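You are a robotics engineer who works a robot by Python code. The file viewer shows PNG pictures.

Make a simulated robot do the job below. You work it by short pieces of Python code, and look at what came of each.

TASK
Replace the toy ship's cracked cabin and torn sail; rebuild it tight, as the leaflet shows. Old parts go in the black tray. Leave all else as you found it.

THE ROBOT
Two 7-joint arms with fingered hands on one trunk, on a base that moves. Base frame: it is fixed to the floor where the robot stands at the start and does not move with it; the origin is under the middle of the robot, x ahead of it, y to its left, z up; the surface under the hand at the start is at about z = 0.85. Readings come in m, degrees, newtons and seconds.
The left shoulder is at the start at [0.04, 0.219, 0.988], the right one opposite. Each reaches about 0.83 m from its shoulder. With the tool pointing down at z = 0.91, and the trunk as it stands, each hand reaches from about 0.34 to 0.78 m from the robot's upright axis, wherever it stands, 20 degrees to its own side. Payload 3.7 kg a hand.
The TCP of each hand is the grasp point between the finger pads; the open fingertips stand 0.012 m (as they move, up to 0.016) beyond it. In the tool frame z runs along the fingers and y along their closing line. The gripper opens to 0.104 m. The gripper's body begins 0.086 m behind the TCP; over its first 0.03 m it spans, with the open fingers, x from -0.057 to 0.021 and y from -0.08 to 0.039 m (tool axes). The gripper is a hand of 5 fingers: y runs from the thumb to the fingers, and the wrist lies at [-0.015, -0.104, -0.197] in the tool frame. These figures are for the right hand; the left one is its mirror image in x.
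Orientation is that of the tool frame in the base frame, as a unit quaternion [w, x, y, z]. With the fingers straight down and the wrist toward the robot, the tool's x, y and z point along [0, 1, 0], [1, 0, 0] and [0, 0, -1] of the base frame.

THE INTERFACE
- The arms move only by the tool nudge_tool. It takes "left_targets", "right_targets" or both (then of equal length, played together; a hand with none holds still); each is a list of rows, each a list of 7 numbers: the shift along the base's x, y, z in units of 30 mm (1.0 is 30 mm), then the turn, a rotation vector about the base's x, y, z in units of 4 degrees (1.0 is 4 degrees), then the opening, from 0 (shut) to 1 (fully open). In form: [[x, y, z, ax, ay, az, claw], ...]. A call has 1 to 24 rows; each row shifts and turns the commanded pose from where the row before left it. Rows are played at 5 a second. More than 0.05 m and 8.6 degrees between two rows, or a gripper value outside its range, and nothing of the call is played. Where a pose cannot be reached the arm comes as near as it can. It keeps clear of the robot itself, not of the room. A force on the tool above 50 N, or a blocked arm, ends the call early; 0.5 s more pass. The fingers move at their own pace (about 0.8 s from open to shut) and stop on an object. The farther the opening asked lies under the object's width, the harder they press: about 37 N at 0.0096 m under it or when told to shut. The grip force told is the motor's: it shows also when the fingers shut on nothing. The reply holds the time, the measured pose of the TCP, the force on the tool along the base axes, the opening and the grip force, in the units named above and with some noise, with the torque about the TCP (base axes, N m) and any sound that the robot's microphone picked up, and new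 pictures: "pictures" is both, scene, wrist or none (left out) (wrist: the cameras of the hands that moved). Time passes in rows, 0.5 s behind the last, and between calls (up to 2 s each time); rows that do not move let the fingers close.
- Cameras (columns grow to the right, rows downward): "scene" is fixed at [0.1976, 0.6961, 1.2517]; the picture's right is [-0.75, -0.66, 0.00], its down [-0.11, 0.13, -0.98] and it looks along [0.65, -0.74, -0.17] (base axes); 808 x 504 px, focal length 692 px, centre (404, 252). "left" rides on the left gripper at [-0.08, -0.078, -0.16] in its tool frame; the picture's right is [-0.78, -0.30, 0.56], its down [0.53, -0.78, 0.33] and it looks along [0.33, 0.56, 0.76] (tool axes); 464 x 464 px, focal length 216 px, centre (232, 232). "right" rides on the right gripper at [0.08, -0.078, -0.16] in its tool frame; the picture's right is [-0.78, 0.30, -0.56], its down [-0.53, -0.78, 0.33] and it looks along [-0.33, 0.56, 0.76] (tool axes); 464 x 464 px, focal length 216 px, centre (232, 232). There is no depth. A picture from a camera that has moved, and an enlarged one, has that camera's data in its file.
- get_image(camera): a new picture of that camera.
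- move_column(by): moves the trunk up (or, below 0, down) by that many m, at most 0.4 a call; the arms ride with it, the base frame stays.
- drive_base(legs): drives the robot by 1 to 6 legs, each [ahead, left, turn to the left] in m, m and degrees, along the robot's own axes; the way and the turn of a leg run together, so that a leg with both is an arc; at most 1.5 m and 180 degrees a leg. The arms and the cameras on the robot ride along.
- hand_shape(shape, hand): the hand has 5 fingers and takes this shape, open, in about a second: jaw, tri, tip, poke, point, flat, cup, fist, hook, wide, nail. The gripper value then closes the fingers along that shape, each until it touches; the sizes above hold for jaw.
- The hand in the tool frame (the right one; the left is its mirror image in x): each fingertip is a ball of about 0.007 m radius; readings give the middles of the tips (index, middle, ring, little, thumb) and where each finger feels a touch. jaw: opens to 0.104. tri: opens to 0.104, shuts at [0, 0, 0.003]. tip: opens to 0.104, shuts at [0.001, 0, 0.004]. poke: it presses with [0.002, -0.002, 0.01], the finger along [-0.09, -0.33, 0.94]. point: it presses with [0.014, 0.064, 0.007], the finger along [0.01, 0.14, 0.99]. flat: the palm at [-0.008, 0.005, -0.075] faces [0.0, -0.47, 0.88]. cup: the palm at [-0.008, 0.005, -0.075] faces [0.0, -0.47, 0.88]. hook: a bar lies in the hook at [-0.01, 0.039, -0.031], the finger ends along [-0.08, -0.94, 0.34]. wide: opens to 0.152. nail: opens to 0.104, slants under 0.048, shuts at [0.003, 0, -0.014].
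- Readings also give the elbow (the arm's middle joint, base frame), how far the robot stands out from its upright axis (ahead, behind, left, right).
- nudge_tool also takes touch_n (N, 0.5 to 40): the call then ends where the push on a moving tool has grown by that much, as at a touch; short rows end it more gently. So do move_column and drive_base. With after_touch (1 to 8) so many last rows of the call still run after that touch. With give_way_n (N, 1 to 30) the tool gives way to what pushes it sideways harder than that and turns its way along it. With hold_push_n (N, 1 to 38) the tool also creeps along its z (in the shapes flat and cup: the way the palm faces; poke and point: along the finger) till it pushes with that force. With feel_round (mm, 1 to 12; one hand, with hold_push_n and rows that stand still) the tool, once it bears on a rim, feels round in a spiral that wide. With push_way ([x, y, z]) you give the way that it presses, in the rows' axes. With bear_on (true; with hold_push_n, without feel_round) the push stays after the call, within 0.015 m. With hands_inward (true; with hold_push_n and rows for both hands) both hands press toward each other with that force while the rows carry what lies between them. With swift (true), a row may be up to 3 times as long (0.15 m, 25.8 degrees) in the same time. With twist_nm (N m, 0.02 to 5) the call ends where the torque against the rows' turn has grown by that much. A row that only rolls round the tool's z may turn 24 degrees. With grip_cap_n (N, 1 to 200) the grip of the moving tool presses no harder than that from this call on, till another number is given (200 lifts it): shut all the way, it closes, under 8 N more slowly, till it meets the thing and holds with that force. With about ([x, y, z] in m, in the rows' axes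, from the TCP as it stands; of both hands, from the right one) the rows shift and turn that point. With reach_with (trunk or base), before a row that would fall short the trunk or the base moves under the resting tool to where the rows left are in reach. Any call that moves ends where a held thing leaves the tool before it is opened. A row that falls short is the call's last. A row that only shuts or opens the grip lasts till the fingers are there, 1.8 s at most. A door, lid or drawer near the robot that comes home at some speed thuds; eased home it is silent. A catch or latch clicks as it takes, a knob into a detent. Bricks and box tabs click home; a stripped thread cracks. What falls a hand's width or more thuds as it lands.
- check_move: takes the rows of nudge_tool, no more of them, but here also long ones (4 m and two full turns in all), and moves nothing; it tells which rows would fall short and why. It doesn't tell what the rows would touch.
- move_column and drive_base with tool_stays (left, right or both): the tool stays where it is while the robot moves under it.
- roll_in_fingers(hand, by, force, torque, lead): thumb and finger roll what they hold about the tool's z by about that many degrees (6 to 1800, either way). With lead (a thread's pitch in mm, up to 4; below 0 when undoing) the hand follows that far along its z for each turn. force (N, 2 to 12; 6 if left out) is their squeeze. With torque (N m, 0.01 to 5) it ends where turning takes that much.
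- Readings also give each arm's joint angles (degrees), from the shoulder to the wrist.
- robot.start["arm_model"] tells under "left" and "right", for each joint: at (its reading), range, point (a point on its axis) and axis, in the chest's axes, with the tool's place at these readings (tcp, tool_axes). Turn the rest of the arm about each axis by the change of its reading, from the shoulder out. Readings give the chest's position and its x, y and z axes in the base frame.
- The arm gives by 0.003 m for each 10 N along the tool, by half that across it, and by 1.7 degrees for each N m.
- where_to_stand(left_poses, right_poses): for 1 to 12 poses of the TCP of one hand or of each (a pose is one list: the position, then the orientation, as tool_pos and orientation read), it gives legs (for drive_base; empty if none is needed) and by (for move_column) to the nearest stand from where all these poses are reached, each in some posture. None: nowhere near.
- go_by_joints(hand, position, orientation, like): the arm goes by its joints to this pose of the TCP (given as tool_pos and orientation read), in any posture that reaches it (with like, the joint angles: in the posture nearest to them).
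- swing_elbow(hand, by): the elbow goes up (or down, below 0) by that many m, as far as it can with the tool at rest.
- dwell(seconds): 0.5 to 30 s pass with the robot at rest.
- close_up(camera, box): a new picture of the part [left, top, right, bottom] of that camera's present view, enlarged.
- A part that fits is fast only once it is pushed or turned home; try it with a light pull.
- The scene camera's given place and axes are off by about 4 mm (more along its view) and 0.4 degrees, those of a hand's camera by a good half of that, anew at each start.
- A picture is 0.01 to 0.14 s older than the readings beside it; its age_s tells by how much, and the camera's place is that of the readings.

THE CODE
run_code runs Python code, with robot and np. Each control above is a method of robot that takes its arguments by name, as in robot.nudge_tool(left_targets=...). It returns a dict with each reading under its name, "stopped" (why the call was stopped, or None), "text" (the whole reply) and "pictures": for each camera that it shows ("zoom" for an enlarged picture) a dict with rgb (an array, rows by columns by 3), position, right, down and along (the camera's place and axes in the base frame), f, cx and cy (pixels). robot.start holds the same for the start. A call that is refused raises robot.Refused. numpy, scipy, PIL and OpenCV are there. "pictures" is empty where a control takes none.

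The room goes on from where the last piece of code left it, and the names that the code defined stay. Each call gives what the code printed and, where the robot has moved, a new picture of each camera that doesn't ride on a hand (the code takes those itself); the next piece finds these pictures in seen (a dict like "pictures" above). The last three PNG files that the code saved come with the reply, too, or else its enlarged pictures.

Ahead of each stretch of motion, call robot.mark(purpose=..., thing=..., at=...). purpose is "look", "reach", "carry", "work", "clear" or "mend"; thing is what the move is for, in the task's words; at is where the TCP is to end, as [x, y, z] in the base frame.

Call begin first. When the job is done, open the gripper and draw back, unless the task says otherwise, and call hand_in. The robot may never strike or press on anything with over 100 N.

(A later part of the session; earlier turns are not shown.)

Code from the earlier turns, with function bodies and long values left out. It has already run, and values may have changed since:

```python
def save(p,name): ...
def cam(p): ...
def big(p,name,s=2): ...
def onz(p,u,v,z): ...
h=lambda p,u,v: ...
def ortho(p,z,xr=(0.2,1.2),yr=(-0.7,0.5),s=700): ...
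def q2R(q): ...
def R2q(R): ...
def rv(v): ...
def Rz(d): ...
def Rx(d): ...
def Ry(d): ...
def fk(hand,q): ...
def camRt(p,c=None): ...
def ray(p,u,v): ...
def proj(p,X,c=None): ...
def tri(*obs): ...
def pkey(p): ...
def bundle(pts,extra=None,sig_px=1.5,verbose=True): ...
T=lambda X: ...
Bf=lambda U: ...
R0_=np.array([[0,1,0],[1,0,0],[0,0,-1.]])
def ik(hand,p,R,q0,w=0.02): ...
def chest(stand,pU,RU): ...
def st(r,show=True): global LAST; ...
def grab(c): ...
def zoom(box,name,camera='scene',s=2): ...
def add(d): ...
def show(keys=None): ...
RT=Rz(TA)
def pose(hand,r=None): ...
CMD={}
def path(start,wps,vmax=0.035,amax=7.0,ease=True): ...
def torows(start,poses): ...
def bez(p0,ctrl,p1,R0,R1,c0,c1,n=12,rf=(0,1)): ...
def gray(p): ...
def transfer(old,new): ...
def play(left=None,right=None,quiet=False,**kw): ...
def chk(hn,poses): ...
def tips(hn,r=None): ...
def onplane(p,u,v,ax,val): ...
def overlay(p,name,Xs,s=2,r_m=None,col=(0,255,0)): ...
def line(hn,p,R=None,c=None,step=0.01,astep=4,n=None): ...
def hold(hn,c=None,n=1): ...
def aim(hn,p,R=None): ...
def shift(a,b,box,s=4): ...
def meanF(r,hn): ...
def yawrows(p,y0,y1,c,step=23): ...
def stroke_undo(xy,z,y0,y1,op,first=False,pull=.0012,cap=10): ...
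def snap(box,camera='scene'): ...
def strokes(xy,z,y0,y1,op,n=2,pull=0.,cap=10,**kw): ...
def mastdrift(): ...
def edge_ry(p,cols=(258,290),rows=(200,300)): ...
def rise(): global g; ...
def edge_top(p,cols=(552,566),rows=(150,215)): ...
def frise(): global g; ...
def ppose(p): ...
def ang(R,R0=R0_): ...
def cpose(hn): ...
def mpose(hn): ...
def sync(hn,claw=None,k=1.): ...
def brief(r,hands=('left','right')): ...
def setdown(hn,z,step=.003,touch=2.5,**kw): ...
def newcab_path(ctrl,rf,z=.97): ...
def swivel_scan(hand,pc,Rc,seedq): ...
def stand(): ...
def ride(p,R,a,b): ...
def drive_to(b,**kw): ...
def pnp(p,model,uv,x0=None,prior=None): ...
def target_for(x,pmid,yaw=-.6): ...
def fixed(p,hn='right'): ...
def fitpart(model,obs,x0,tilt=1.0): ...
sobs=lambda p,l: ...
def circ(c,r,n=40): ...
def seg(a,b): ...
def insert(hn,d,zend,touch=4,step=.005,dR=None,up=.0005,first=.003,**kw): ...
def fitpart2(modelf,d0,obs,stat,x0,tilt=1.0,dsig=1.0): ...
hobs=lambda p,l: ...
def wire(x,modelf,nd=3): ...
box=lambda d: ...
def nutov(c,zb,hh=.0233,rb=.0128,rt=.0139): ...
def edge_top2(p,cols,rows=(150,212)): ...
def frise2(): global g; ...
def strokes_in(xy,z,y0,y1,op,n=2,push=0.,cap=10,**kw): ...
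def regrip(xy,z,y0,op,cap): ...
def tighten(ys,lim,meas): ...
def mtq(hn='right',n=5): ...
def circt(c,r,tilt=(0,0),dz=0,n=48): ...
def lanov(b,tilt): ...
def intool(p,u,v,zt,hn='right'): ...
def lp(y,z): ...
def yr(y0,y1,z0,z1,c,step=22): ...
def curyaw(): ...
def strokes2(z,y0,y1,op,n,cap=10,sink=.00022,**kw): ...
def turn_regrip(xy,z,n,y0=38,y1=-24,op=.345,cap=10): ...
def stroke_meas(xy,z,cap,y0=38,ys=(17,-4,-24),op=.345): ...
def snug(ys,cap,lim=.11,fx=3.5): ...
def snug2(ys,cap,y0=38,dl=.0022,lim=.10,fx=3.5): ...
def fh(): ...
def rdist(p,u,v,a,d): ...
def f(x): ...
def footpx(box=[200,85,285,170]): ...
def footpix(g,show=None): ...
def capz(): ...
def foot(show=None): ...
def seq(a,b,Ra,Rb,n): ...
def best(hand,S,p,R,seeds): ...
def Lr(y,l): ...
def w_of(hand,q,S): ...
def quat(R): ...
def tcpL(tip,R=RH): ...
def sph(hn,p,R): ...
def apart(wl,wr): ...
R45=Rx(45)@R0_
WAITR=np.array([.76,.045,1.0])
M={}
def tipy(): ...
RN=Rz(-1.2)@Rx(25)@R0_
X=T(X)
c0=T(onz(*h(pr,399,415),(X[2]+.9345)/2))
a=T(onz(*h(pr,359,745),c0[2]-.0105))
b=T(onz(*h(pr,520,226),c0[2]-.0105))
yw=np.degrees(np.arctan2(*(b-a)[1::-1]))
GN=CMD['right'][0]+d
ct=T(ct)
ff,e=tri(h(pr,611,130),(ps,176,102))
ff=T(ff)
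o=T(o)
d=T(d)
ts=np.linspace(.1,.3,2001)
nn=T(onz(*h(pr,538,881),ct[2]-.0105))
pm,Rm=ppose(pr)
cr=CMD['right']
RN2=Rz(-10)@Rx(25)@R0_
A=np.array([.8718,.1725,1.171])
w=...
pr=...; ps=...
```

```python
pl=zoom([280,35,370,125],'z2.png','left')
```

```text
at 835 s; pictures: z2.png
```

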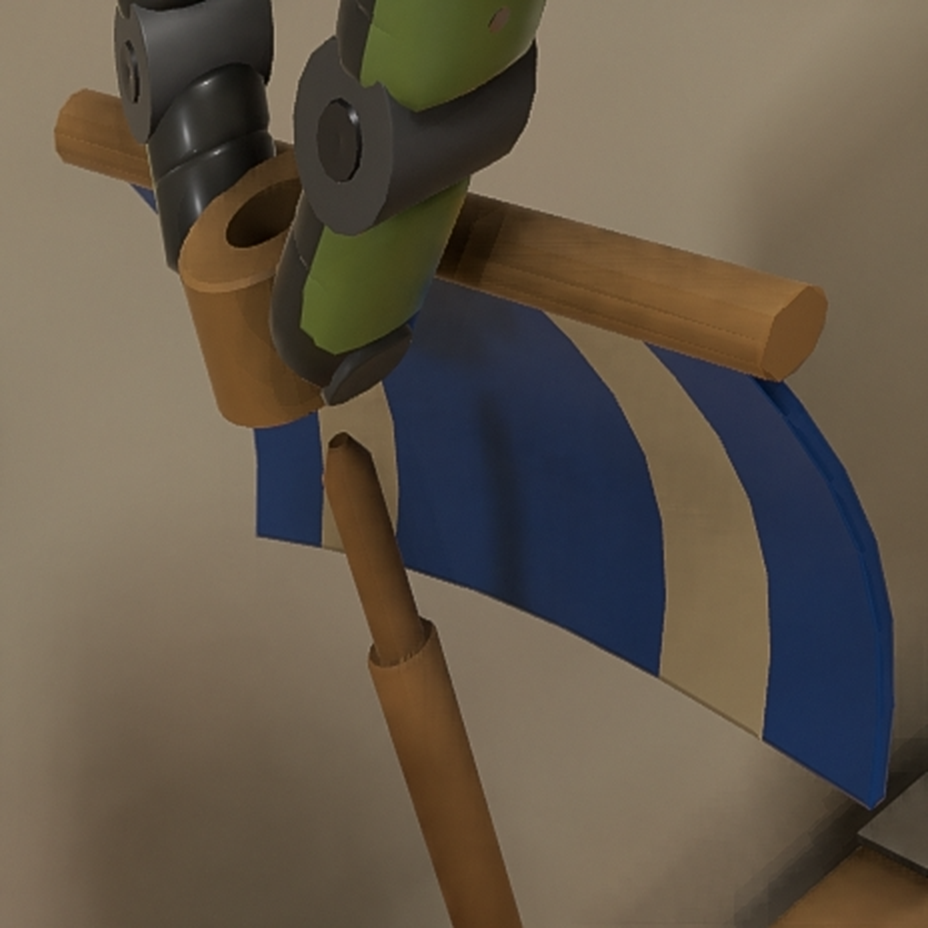

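```python
for nm,obs in [('ctop',[h(pr,512,404),h(pl,268,214)]),('near',[h(pr,543,881),h(pl,794,333)]),('far',[h(pr,605,128),h(pl,76,125),(ps,231,82)]),
   ('corner',[h(pr,499,898),h(pl,875,807),(ps,490,337)]),('cornerfar',[h(pl,258,535),(ps,250,290)]),('tip',[h(pl,340,440),(ps,317,149)]),('sh1',[h(pl,403,643),(ps,319,251)])]:
    X,e=tri(*obs);M[nm]=T(X);print(nm,M[nm].round(4),e)
print('mast foot',T(onz(*h(pr,391,700),.95)).round(4),'shoulder',T(onz(*h(pr,414,630),1.036)).round(4))
d=M['far']-M['near'];print('yaw',np.degrees(np.arctan2(d[1],d[0])),'slope',np.degrees(d[2]/np.linalg.norm(d)))
ex=d/np.linalg.norm(d);mid=(M['far']+M['near'])/2;ey=np.cross([0,0,1],ex)
for k in ('ctop','corner','cornerfar'): q=M[k]-mid;print(k,(q@ex).round(4),(q@ey).round(4),q[2].round(4))
overlay(pl,'z2.png',[circ([*M['ctop'][:2],M['ctop'][2]],.0107),circ([*M['ctop'][:2],M['ctop'][2]-.018],.0107),Bf(M['tip'])])
overlay(pr,'z3.png',[circ([*M['ctop'][:2],M['ctop'][2]],.0107),circ([*M['ctop'][:2],M['ctop'][2]-.018],.0107),circ([*M['ctop'][:2],M['ctop'][2]-.018],.005),Bf(M['tip'])])
overlay(ps,'z1.png',[circ([*M['ctop'][:2],M['ctop'][2]],.0107),circ([*M['ctop'][:2],M['ctop'][2]-.018],.0107),Bf(M['tip'])],s=1)
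```

```text
ctop [0.8746 0.1728 1.175 ] [0.0, 0.0]
near [0.8129 0.158  1.163 ] [0.1, 0.1]
far [0.9398 0.1614 1.1618] [0.4, 0.8, 0.5]
corner [0.8145 0.1539 1.0941] [0.4, 0.0, 0.5]
cornerfar [0.9377 0.1573 1.0938] [0.1, 0.1]
tip [0.8735 0.1736 1.1462] [0.4, 0.4]
sh1 [0.8731 0.1737 1.1151] [0.3, 0.3]
mast foot [0.8712 0.1743 0.95  ] shoulder [0.8721 0.1751 1.036 ]
yaw 1.5183397587843748 slope -0.5677189572518717
ctop -0.0015 0.0131 0.0126
corner -0.0613 -0.0042 -0.0683
cornerfar 0.062 -0.004 -0.0686
at 835 s; pictures: z2.png, z3.png, z1.png
```

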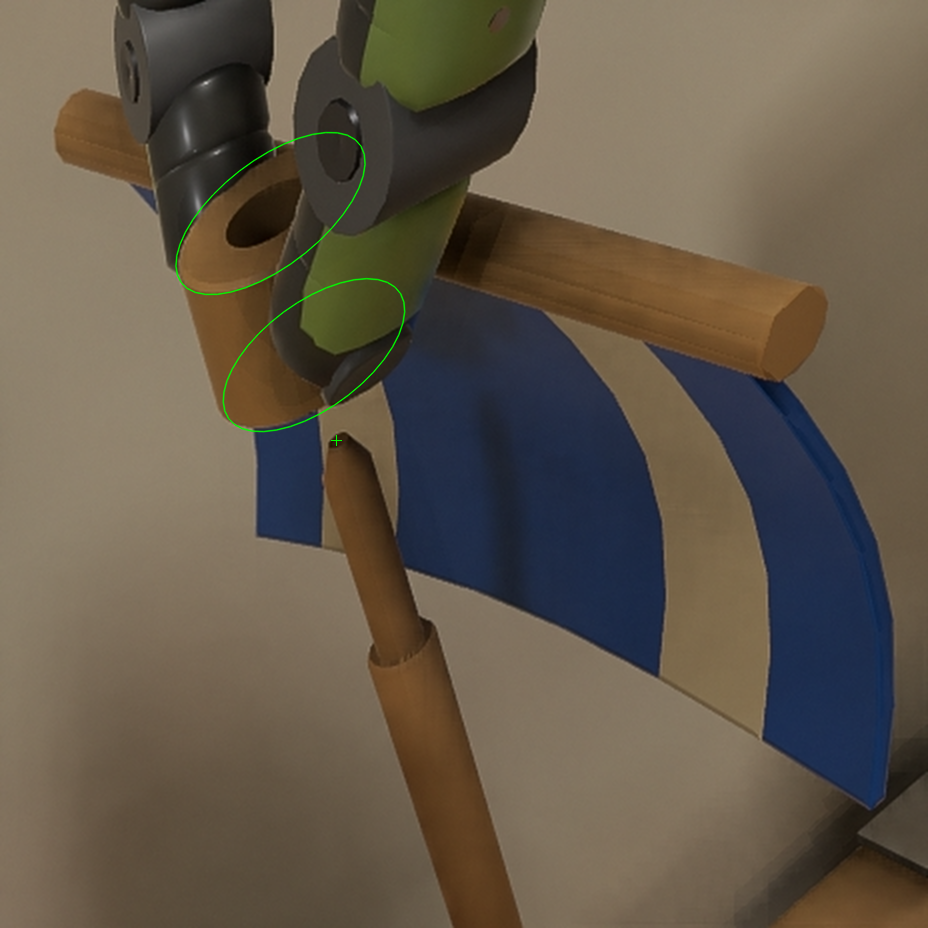

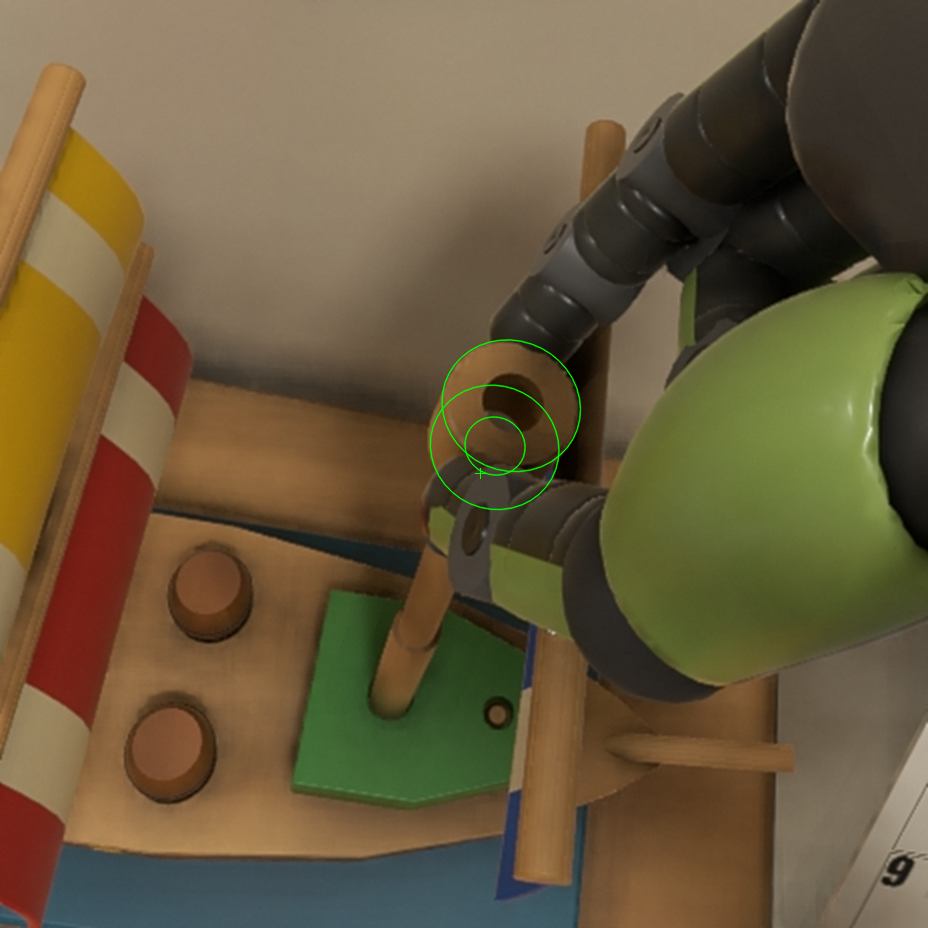

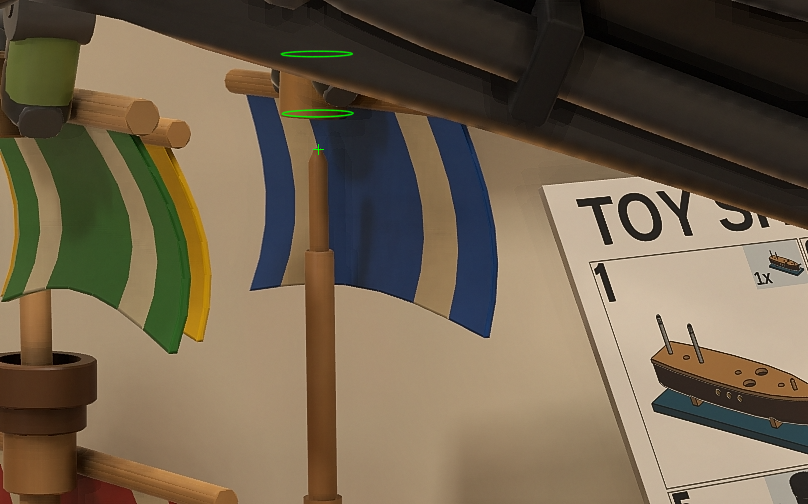

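```python
cr=CMD['right'];pm,Rm=ppose(pr);Bc=np.array([.8748,.1737,1.157]);rel=Bc-pm
dR=Rx(-2.5)@Ry(-.4);RN3=dR@RN2
p1=cr[0]+(rel-dR@rel)+[-.0016,0,-.002]
w=[(p1,RN3,0.)]+[(p1-[0,0,z],RN3,0.) for z in (.005,.011,.017,.024,.031,.0365)]
r=play(None,w,touch_n=2.5)
pr=zoom([195,235,265,305],'z3.png','right');ps=zoom([330,195,370,240],'z1.png');pl=zoom([290,65,350,125],'z2.png','left')
```

```text
t=837.3 stopped=None
 right p=[0.8692 0.1718 1.1329] F=[ 0.2  0.3 -0.6] M=[-0.02  0.01  0.01] gap=0.0152 grip=10.8 q=[ 101   -1  -83   52 -113   68 -105] dcmd=[-0.9 -1.4  0.3] mm, [ 0.3  0.1 -0.2] deg
  > left_touch: [[-0.0002, 0.0107, 0.0038], -, -, -, [0.0011, -0.0111, 0.0019]]
  > right_touch: [[0.001, 0.01, 0.0042], -, -, -, [0.0001, -0.0106, 0.003]]
at 837 s; pictures: scene, z3.png, z1.png, z2.png
```

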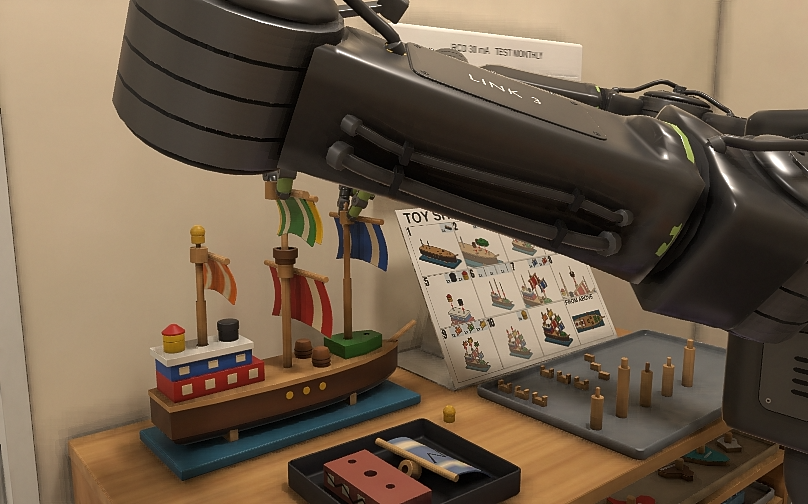

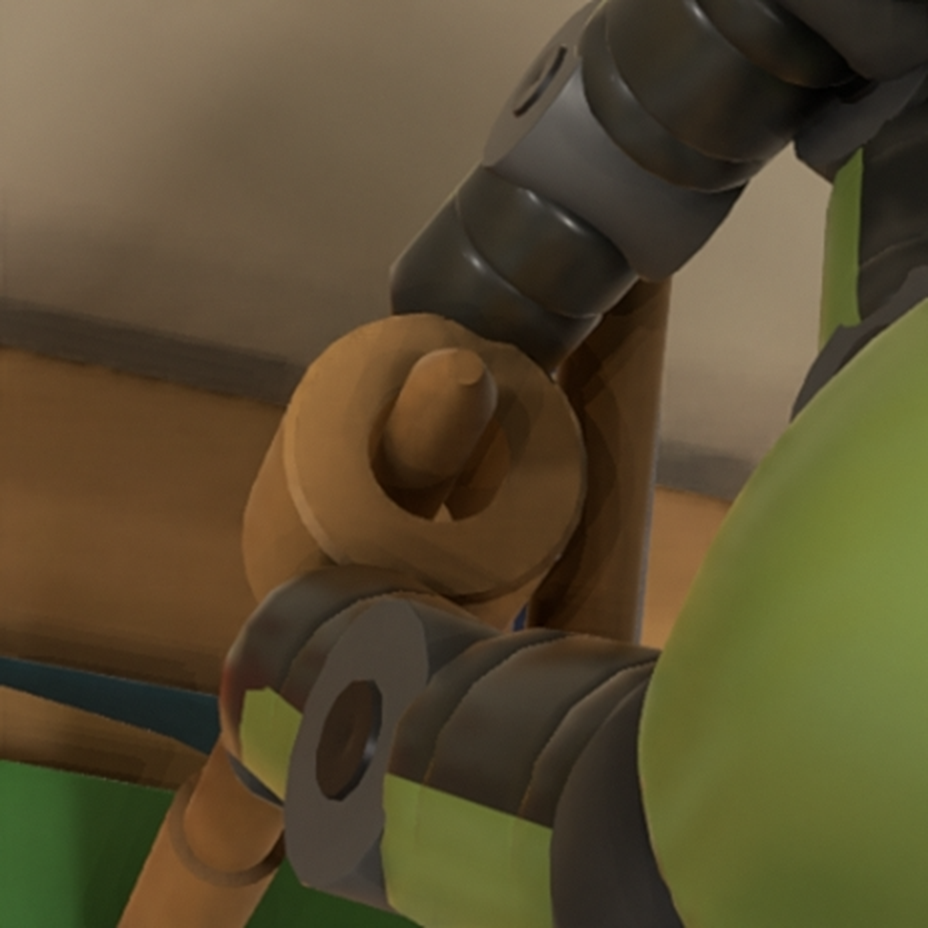

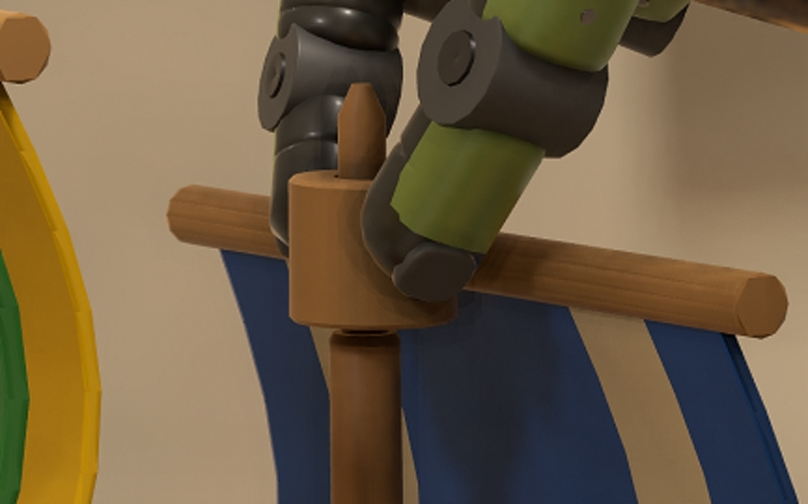

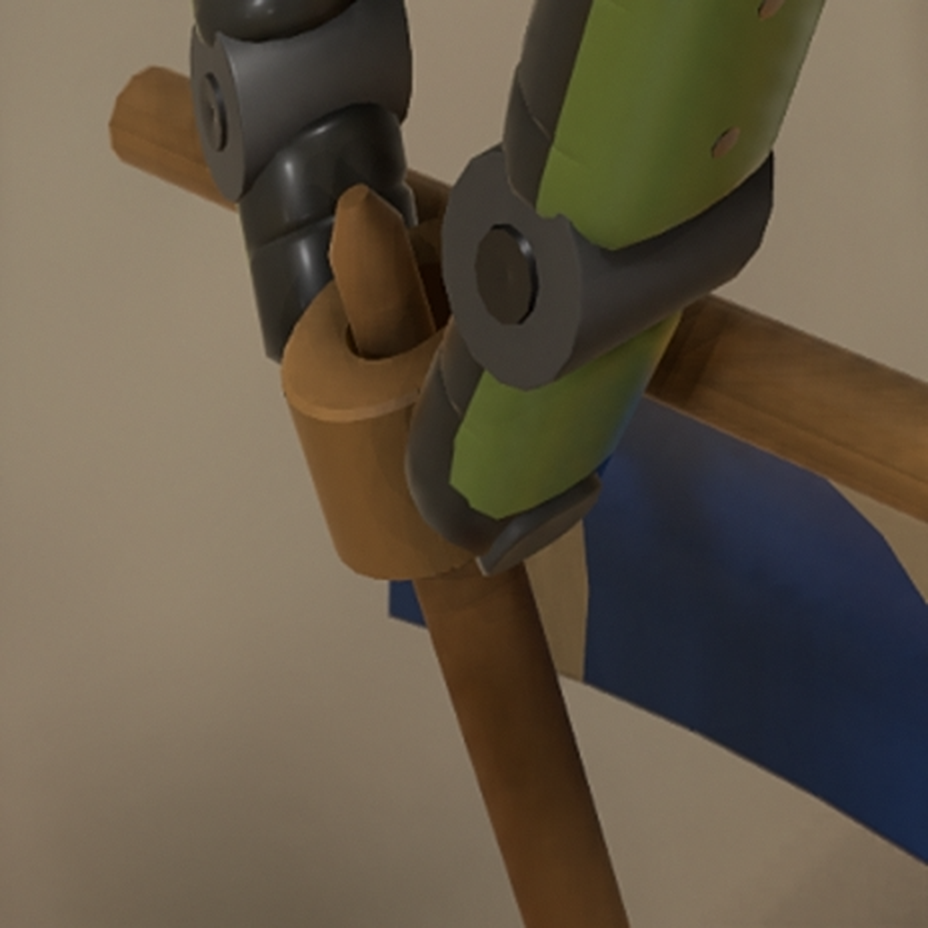

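```python
tp=T(onz(*h(pr,470,371),1.1462));hc=T(onz(*h(pr,440,452),1.1346));d=tp-hc;print(tp.round(4),hc.round(4),d.round(4),'along scene right',d[:2]@np.array([-.56,-.83]))
d=d[:2]+np.array([-.0002,.0001])
if np.linalg.norm(d)<.003:
    r=insert('right',d,1.115,touch=2.5,step=.005,up=0.,first=.002)
    ps=zoom([325,195,385,265],'z1.png');pr=zoom([195,225,275,305],'z3.png','right');print(tipy())
```

```text
[0.8719 0.1726 1.1462] [0.8711 0.1721 1.1346] [0.0008 0.0005 0.0116] along scene right -0.0008283373820589496
t=839.2 stopped=None
 right p=[0.8706 0.173  1.1154] F=[ 1.   0.2 -0.1] M=[ 0.01  0.   -0.01] gap=0.0152 grip=10.0 q=[  99    0  -84   54 -114   66 -104] dcmd=[-0.1 -0.8  0.4] mm, [ 0.3  0.1 -0.1] deg
  > left_touch: [[0.0001, 0.0106, 0.0037], -, -, -, [-0.0004, -0.0106, 0.0037]]
  > right_touch: [[0.0007, 0.0104, 0.0045], -, -, -, [0.0001, -0.0105, 0.0024]]
[0.873  0.1742 1.1464]
at 839 s; pictures: scene, z1.png, z3.png
```

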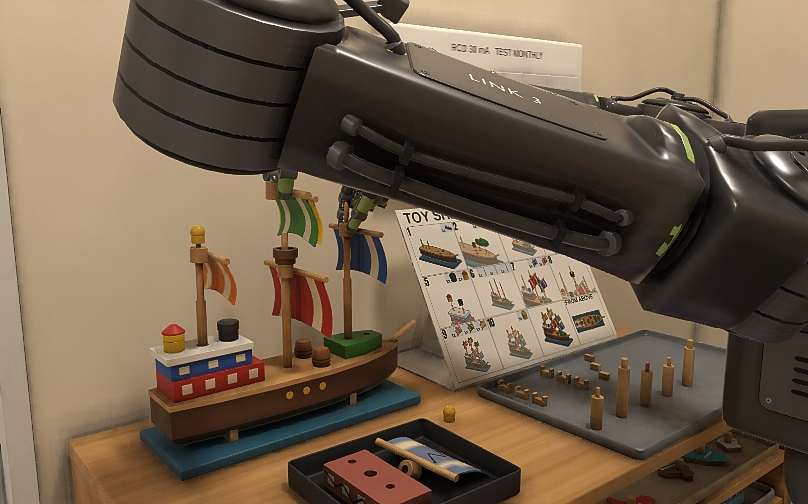

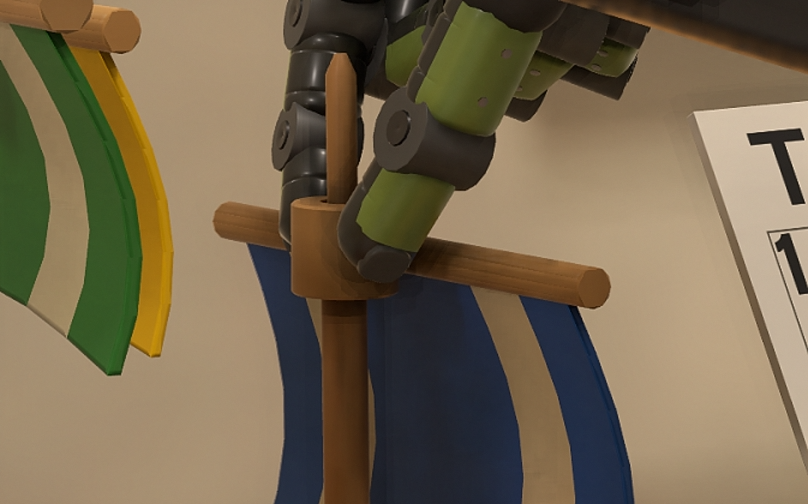

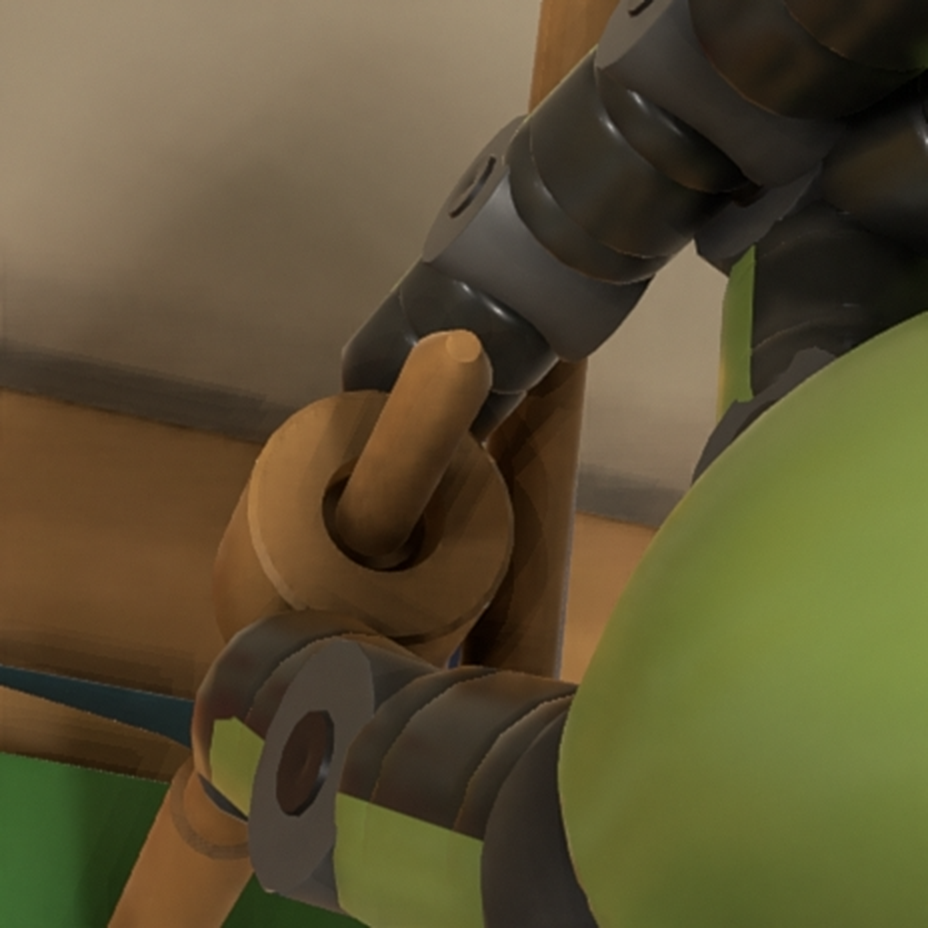

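```python
cr=CMD['right'];p0=cr[0].copy()
w=[(p0+np.array([-.0004,.0004,-.066])*k/11,cr[1],0.) for k in range(1,12)]
r=play(None,w,touch_n=3)
ps=zoom([310,190,420,330],'z1.png');pr=zoom([130,170,310,350],'z3.png','right');print(tipy(),CMD['right'][0])
```

```text
t=842.7 stopped=stopped in row 11 (right hand): the force on the tool changed by as much as was asked; the
 right p=[0.8715 0.1729 1.053 ] F=[ 0.6 -1.   1.6] M=[-0.02 -0.01 -0.01] gap=0.0154 grip=9.9 q=[  94    1  -87   57 -118   62  -99] dcmd=[ 1.3 -1.3  4. ] mm, [ 0.3  0.1 -0.1] deg
  > left_touch: [[0.0, 0.0098, 0.0041], -, -, -, [0.0007, -0.011, 0.0032]]
  > right_touch: [[0.0009, 0.0104, 0.0035], -, -, -, [-0.0004, -0.0112, 0.0034]]
[0.873  0.1753 1.1463] [0.8715 0.1729 1.053 ]
at 843 s; pictures: scene, z1.png, z3.png
```

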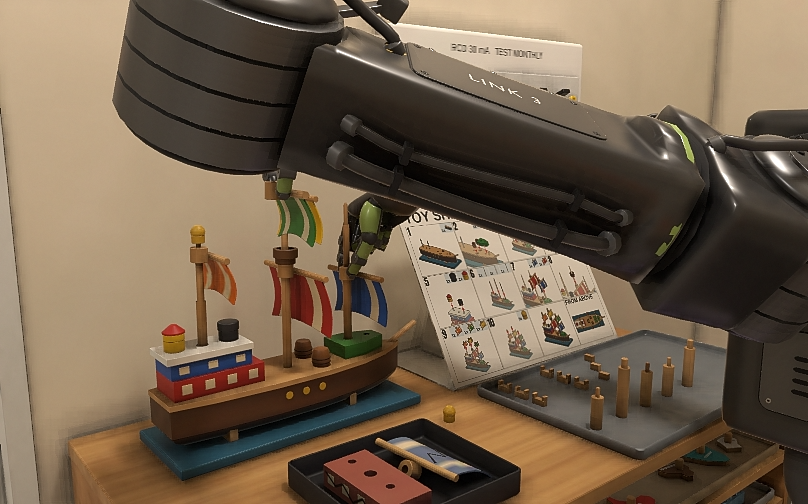

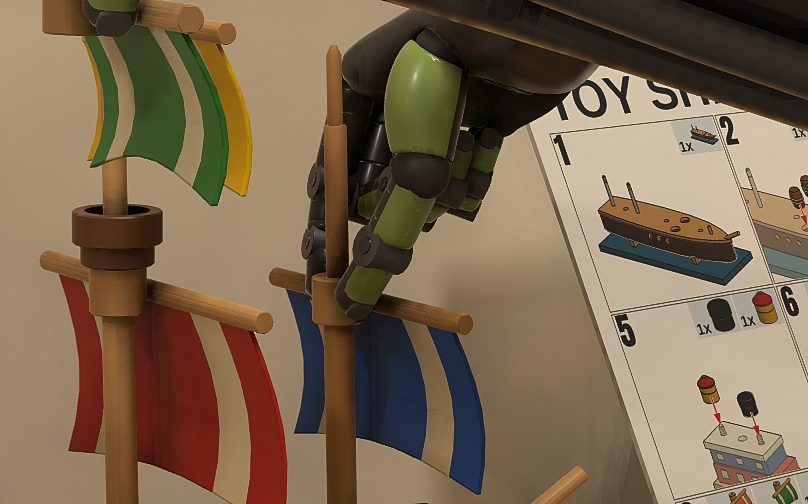

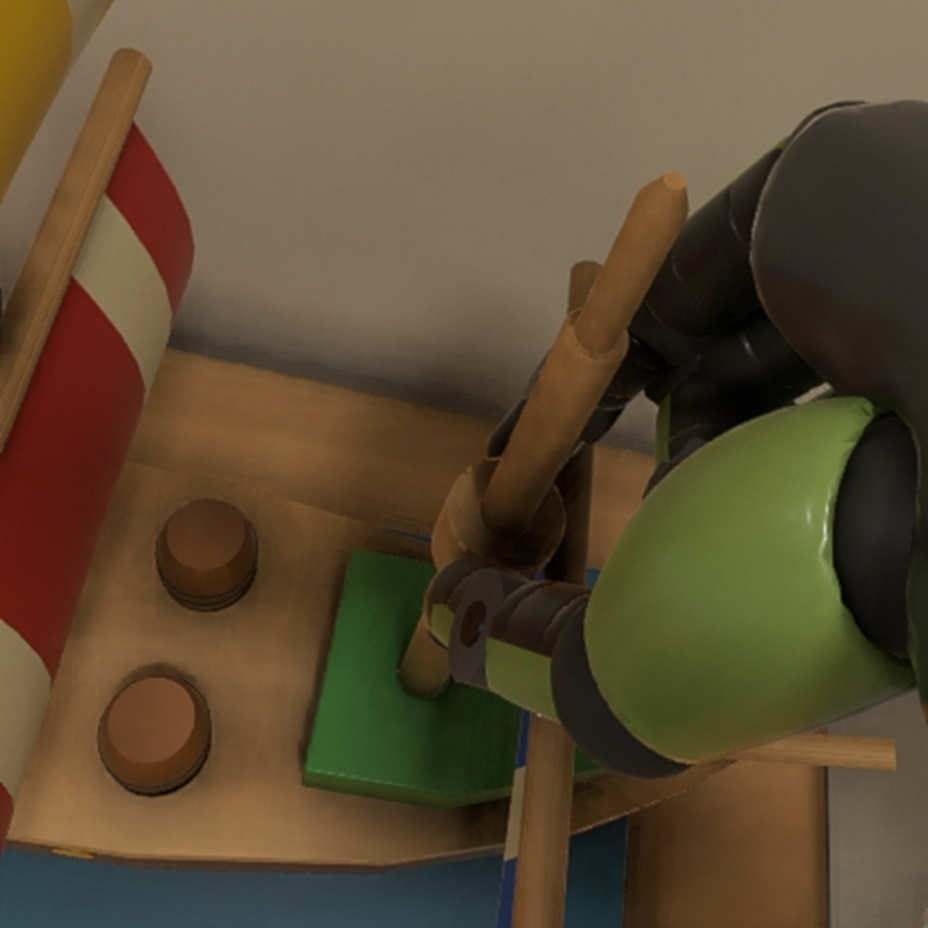

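```python
cr=CMD['right'];cr[1]=RN3;cr[0]=np.array([.8706,.1738,1.053]);p0=cr[0].copy()
wr=[(p0+[0,.0006,.001],RN3,.2),(p0+[0,.001,.003],RN3,.27),(p0+[0,.001,.008],RN3,.28)]
wr+=path(wr[-1],[(p0+[-.002,-.012,.028],RN3,.29),(p0+[-.01,-.05,.045],Rz(-7)@Rx(28)@R0_,.30),([.79,.07,1.075],Rz(-2)@Rx(38)@R0_,.31),(WAITR,R45,.32)],vmax=.028)
RG2=Rz(1)@R0_;AG=np.array([.8735,.170,1.169])
wl=path(tuple(CMD['left']),[([.71,.30,1.19],Rz(-4)@R0_,0.),([.735,.21,1.19],RG2,0.),([.79,.167,1.186],RG2,0.),([.855,.169,1.178],RG2,0.),(AG,RG2,0.)],vmax=.028)
_=apart([tuple(CMD['left'])]*9+wl,wr);chk('right',wr);chk('left',wl)
```

```text
apart [117 116 115 120 141 173 194 215 230 233 227 225 221 210 191 172 162 153 148 152 159 163 165]
right 14 rows: every row is in reach
left 14 rows: every row is in reach
at 843 s; pictures: scene
```

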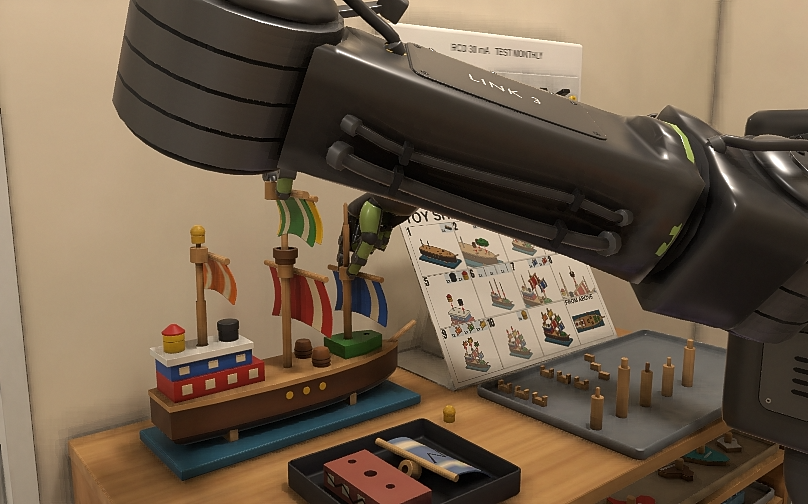

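```python
robot.mark(purpose='clear',thing='new sail',at=[float(x) for x in Bf(WAITR)])
r=play(None,wr[:9],quiet=True);print(r['stopped'],r['right_wrist_force'])
if r['stopped'] is None:
    robot.mark(purpose='carry',thing='green sail',at=[float(x) for x in Bf([.8735,.170,1.127])])
    a,b=apart(wl+[wl[-1]],wr[9:]);r=play(a,b)
pl=zoom([174,205,314,345],'z2.png','left');prA=zoom([50,0,190,140],'z3.png','right');ps=zoom([315,165,405,255],'z1.png')
```

```text
None [-0.2, -0.1, -0.7]
apart [233 227 225 221 210 191 172 162 153 148 152 159 163 165 165]
t=849.0 stopped=None
 left p=[0.875  0.1698 1.1701] F=[-0.7 -0.4 -0.5] M=[-0.02  0.05 -0.01] gap=0.0146 grip=9.9 q=[ 114   15 -100   56   87  -72   43] dcmd=[ 1.5 -0.2  1.1] mm, [-0.   0.2 -0.2] deg
 right p=[0.7597 0.0463 1.0015] F=[-0.4 -0.2  0.7] M=[-0.02 -0.01  0.02] gap=0.0300 grip=0.2 q=[  75   43  -81  105 -124   40  -93] dcmd=[-0.3  1.3  1.5] mm, [-0.3 -0.  -0.3] deg
  > left_touch: [[-0.0007, 0.0102, 0.0044], -, -, -, [0.0009, -0.0104, 0.0043]]
at 849 s; pictures: scene, z2.png, z3.png, z1.png
```

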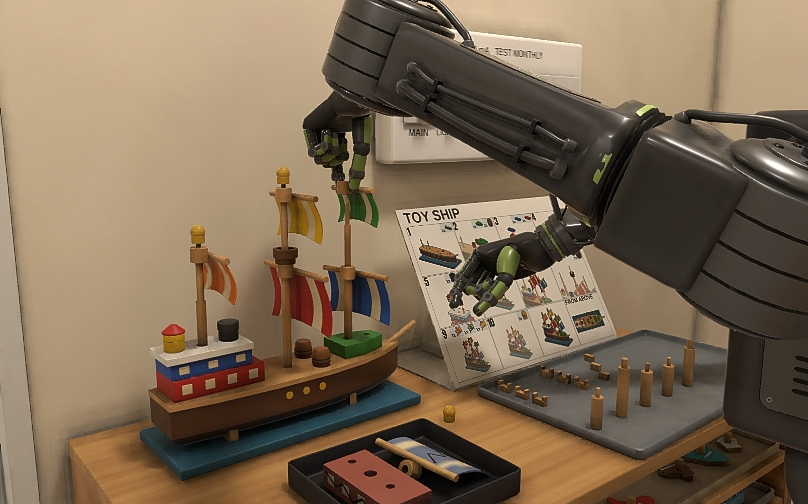

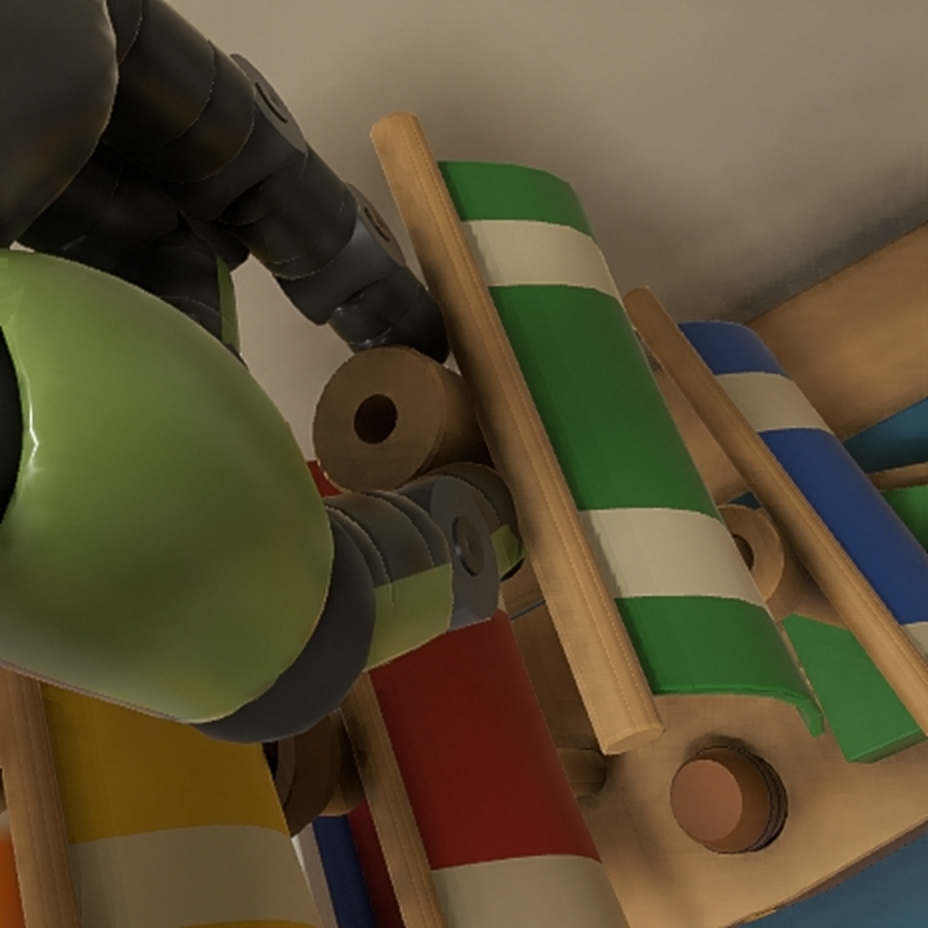

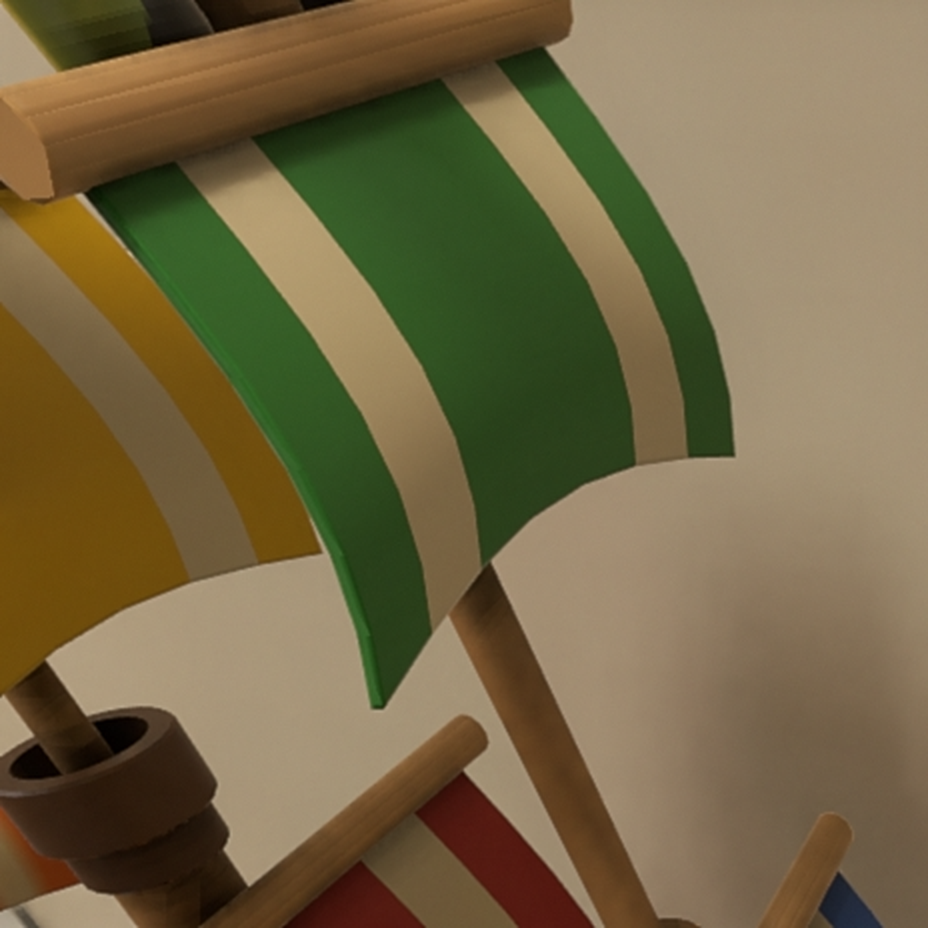

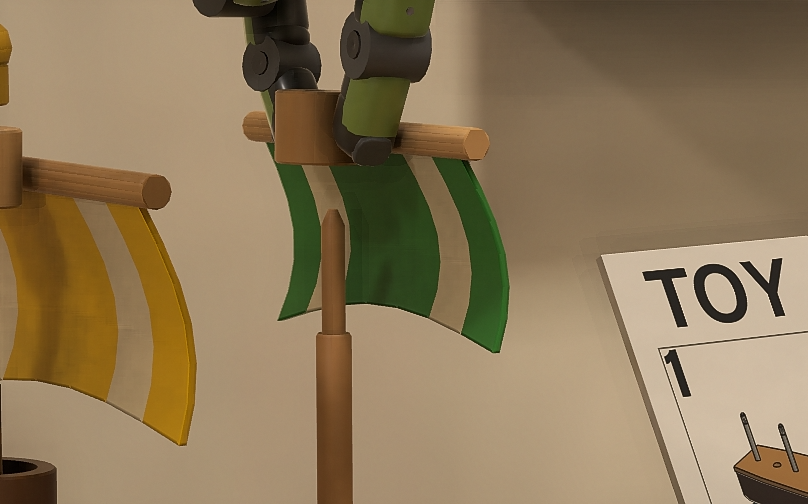

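```python
def tip_by_plane(psx,uv,prx,a,b):
    o,d=ray(psx,*uv);o1,d1=ray(prx,*a);_,d2=ray(prx,*b);n=np.cross(d1,d2);return T(o+d*((o1-o)@n)/(d@n))
tp=tip_by_plane(ps,(333,210),prA,(471/2,588.5/2),(634/2,923/2));print('tip',tp.round(4))
for nm,obs in [('ctop',[h(pl,376,419),(ps,318,92)]),('near',[h(pl,633,741),(ps,477,144),h(prA,10,148)]),('far',[h(pl,395,124),(ps,252,126)]),('corner',[h(pl,817,737),(ps,498,352),h(prA,378,708)]),('cornerfar',[(ps,278,320),h(prA,735,456)])]:
    X,e=tri(*obs);M[nm]=T(X);print(nm,M[nm].round(4),e)
d=M['far']-M['near'];print('yaw',np.degrees(np.arctan2(d[1],d[0])),'slope',np.degrees(d[2]/np.linalg.norm(d)))
ex=d/np.linalg.norm(d);mid=(M['far']+M['near'])/2;ey=np.cross([0,0,1],ex)
for k in ('ctop','corner','cornerfar'): q=M[k]-mid;print(k,(q@ex).round(4),(q@ey).round(4),q[2].round(4))
print('blue collar via left',T(onz(*h(pl,733,553),1.055)).round(4))
```

```text
tip [0.8726 0.1724 1.1463]
ctop [0.8771 0.1729 1.175 ] [0.4, 0.4]
near [0.8291 0.1594 1.1648] [0.7, 0.6, 0.4]
far [0.9257 0.1608 1.1626] [0.6, 0.6]
corner [0.8291 0.1536 1.1137] [0.5, 0.5, 0.3]
cornerfar [0.9231 0.1558 1.1117] [0.3, 0.3]
yaw 0.8187892025616235 slope -1.285043440938354
ctop -0.0003 0.0129 0.0113
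corner -0.0472 -0.0058 -0.05
cornerfar 0.0468 -0.0049 -0.052
blue collar via left [0.8735 0.1705 1.055 ]
at 849 s; pictures: none, as the robot has not moved
```

```python
r=insert('left',(-.0043,-.0012),1.122,touch=2.5,step=.006,dR=Ry(-.8),up=-.001,first=.004)
pl=zoom([174,205,314,345],'z2.png','left');prA=zoom([60,10,200,150],'z3.png','right');ps=zoom([320,185,400,275],'z1.png');print(CMD['left'][0])
```

```text
t=851.9 stopped=stopped in row 10 (left hand): the force on the tool changed by as much as was asked; the 
 left p=[0.8718 0.1698 1.1269] F=[0.1 0.4 2.7] M=[ 0.01  0.02 -0.03] gap=0.0119 grip=10.1 q=[ 112   18 -103   63   84  -68   49] dcmd=[2.6 1.  4.9] mm, [ 0.1  0.3 -0.1] deg
  > left_touch: [[-0.0009, 0.0105, 0.0044], -, -, -, [0.0002, -0.0105, 0.0037]]
[0.8692 0.1688 1.1269]
at 852 s; pictures: scene, z2.png, z3.png, z1.png
```

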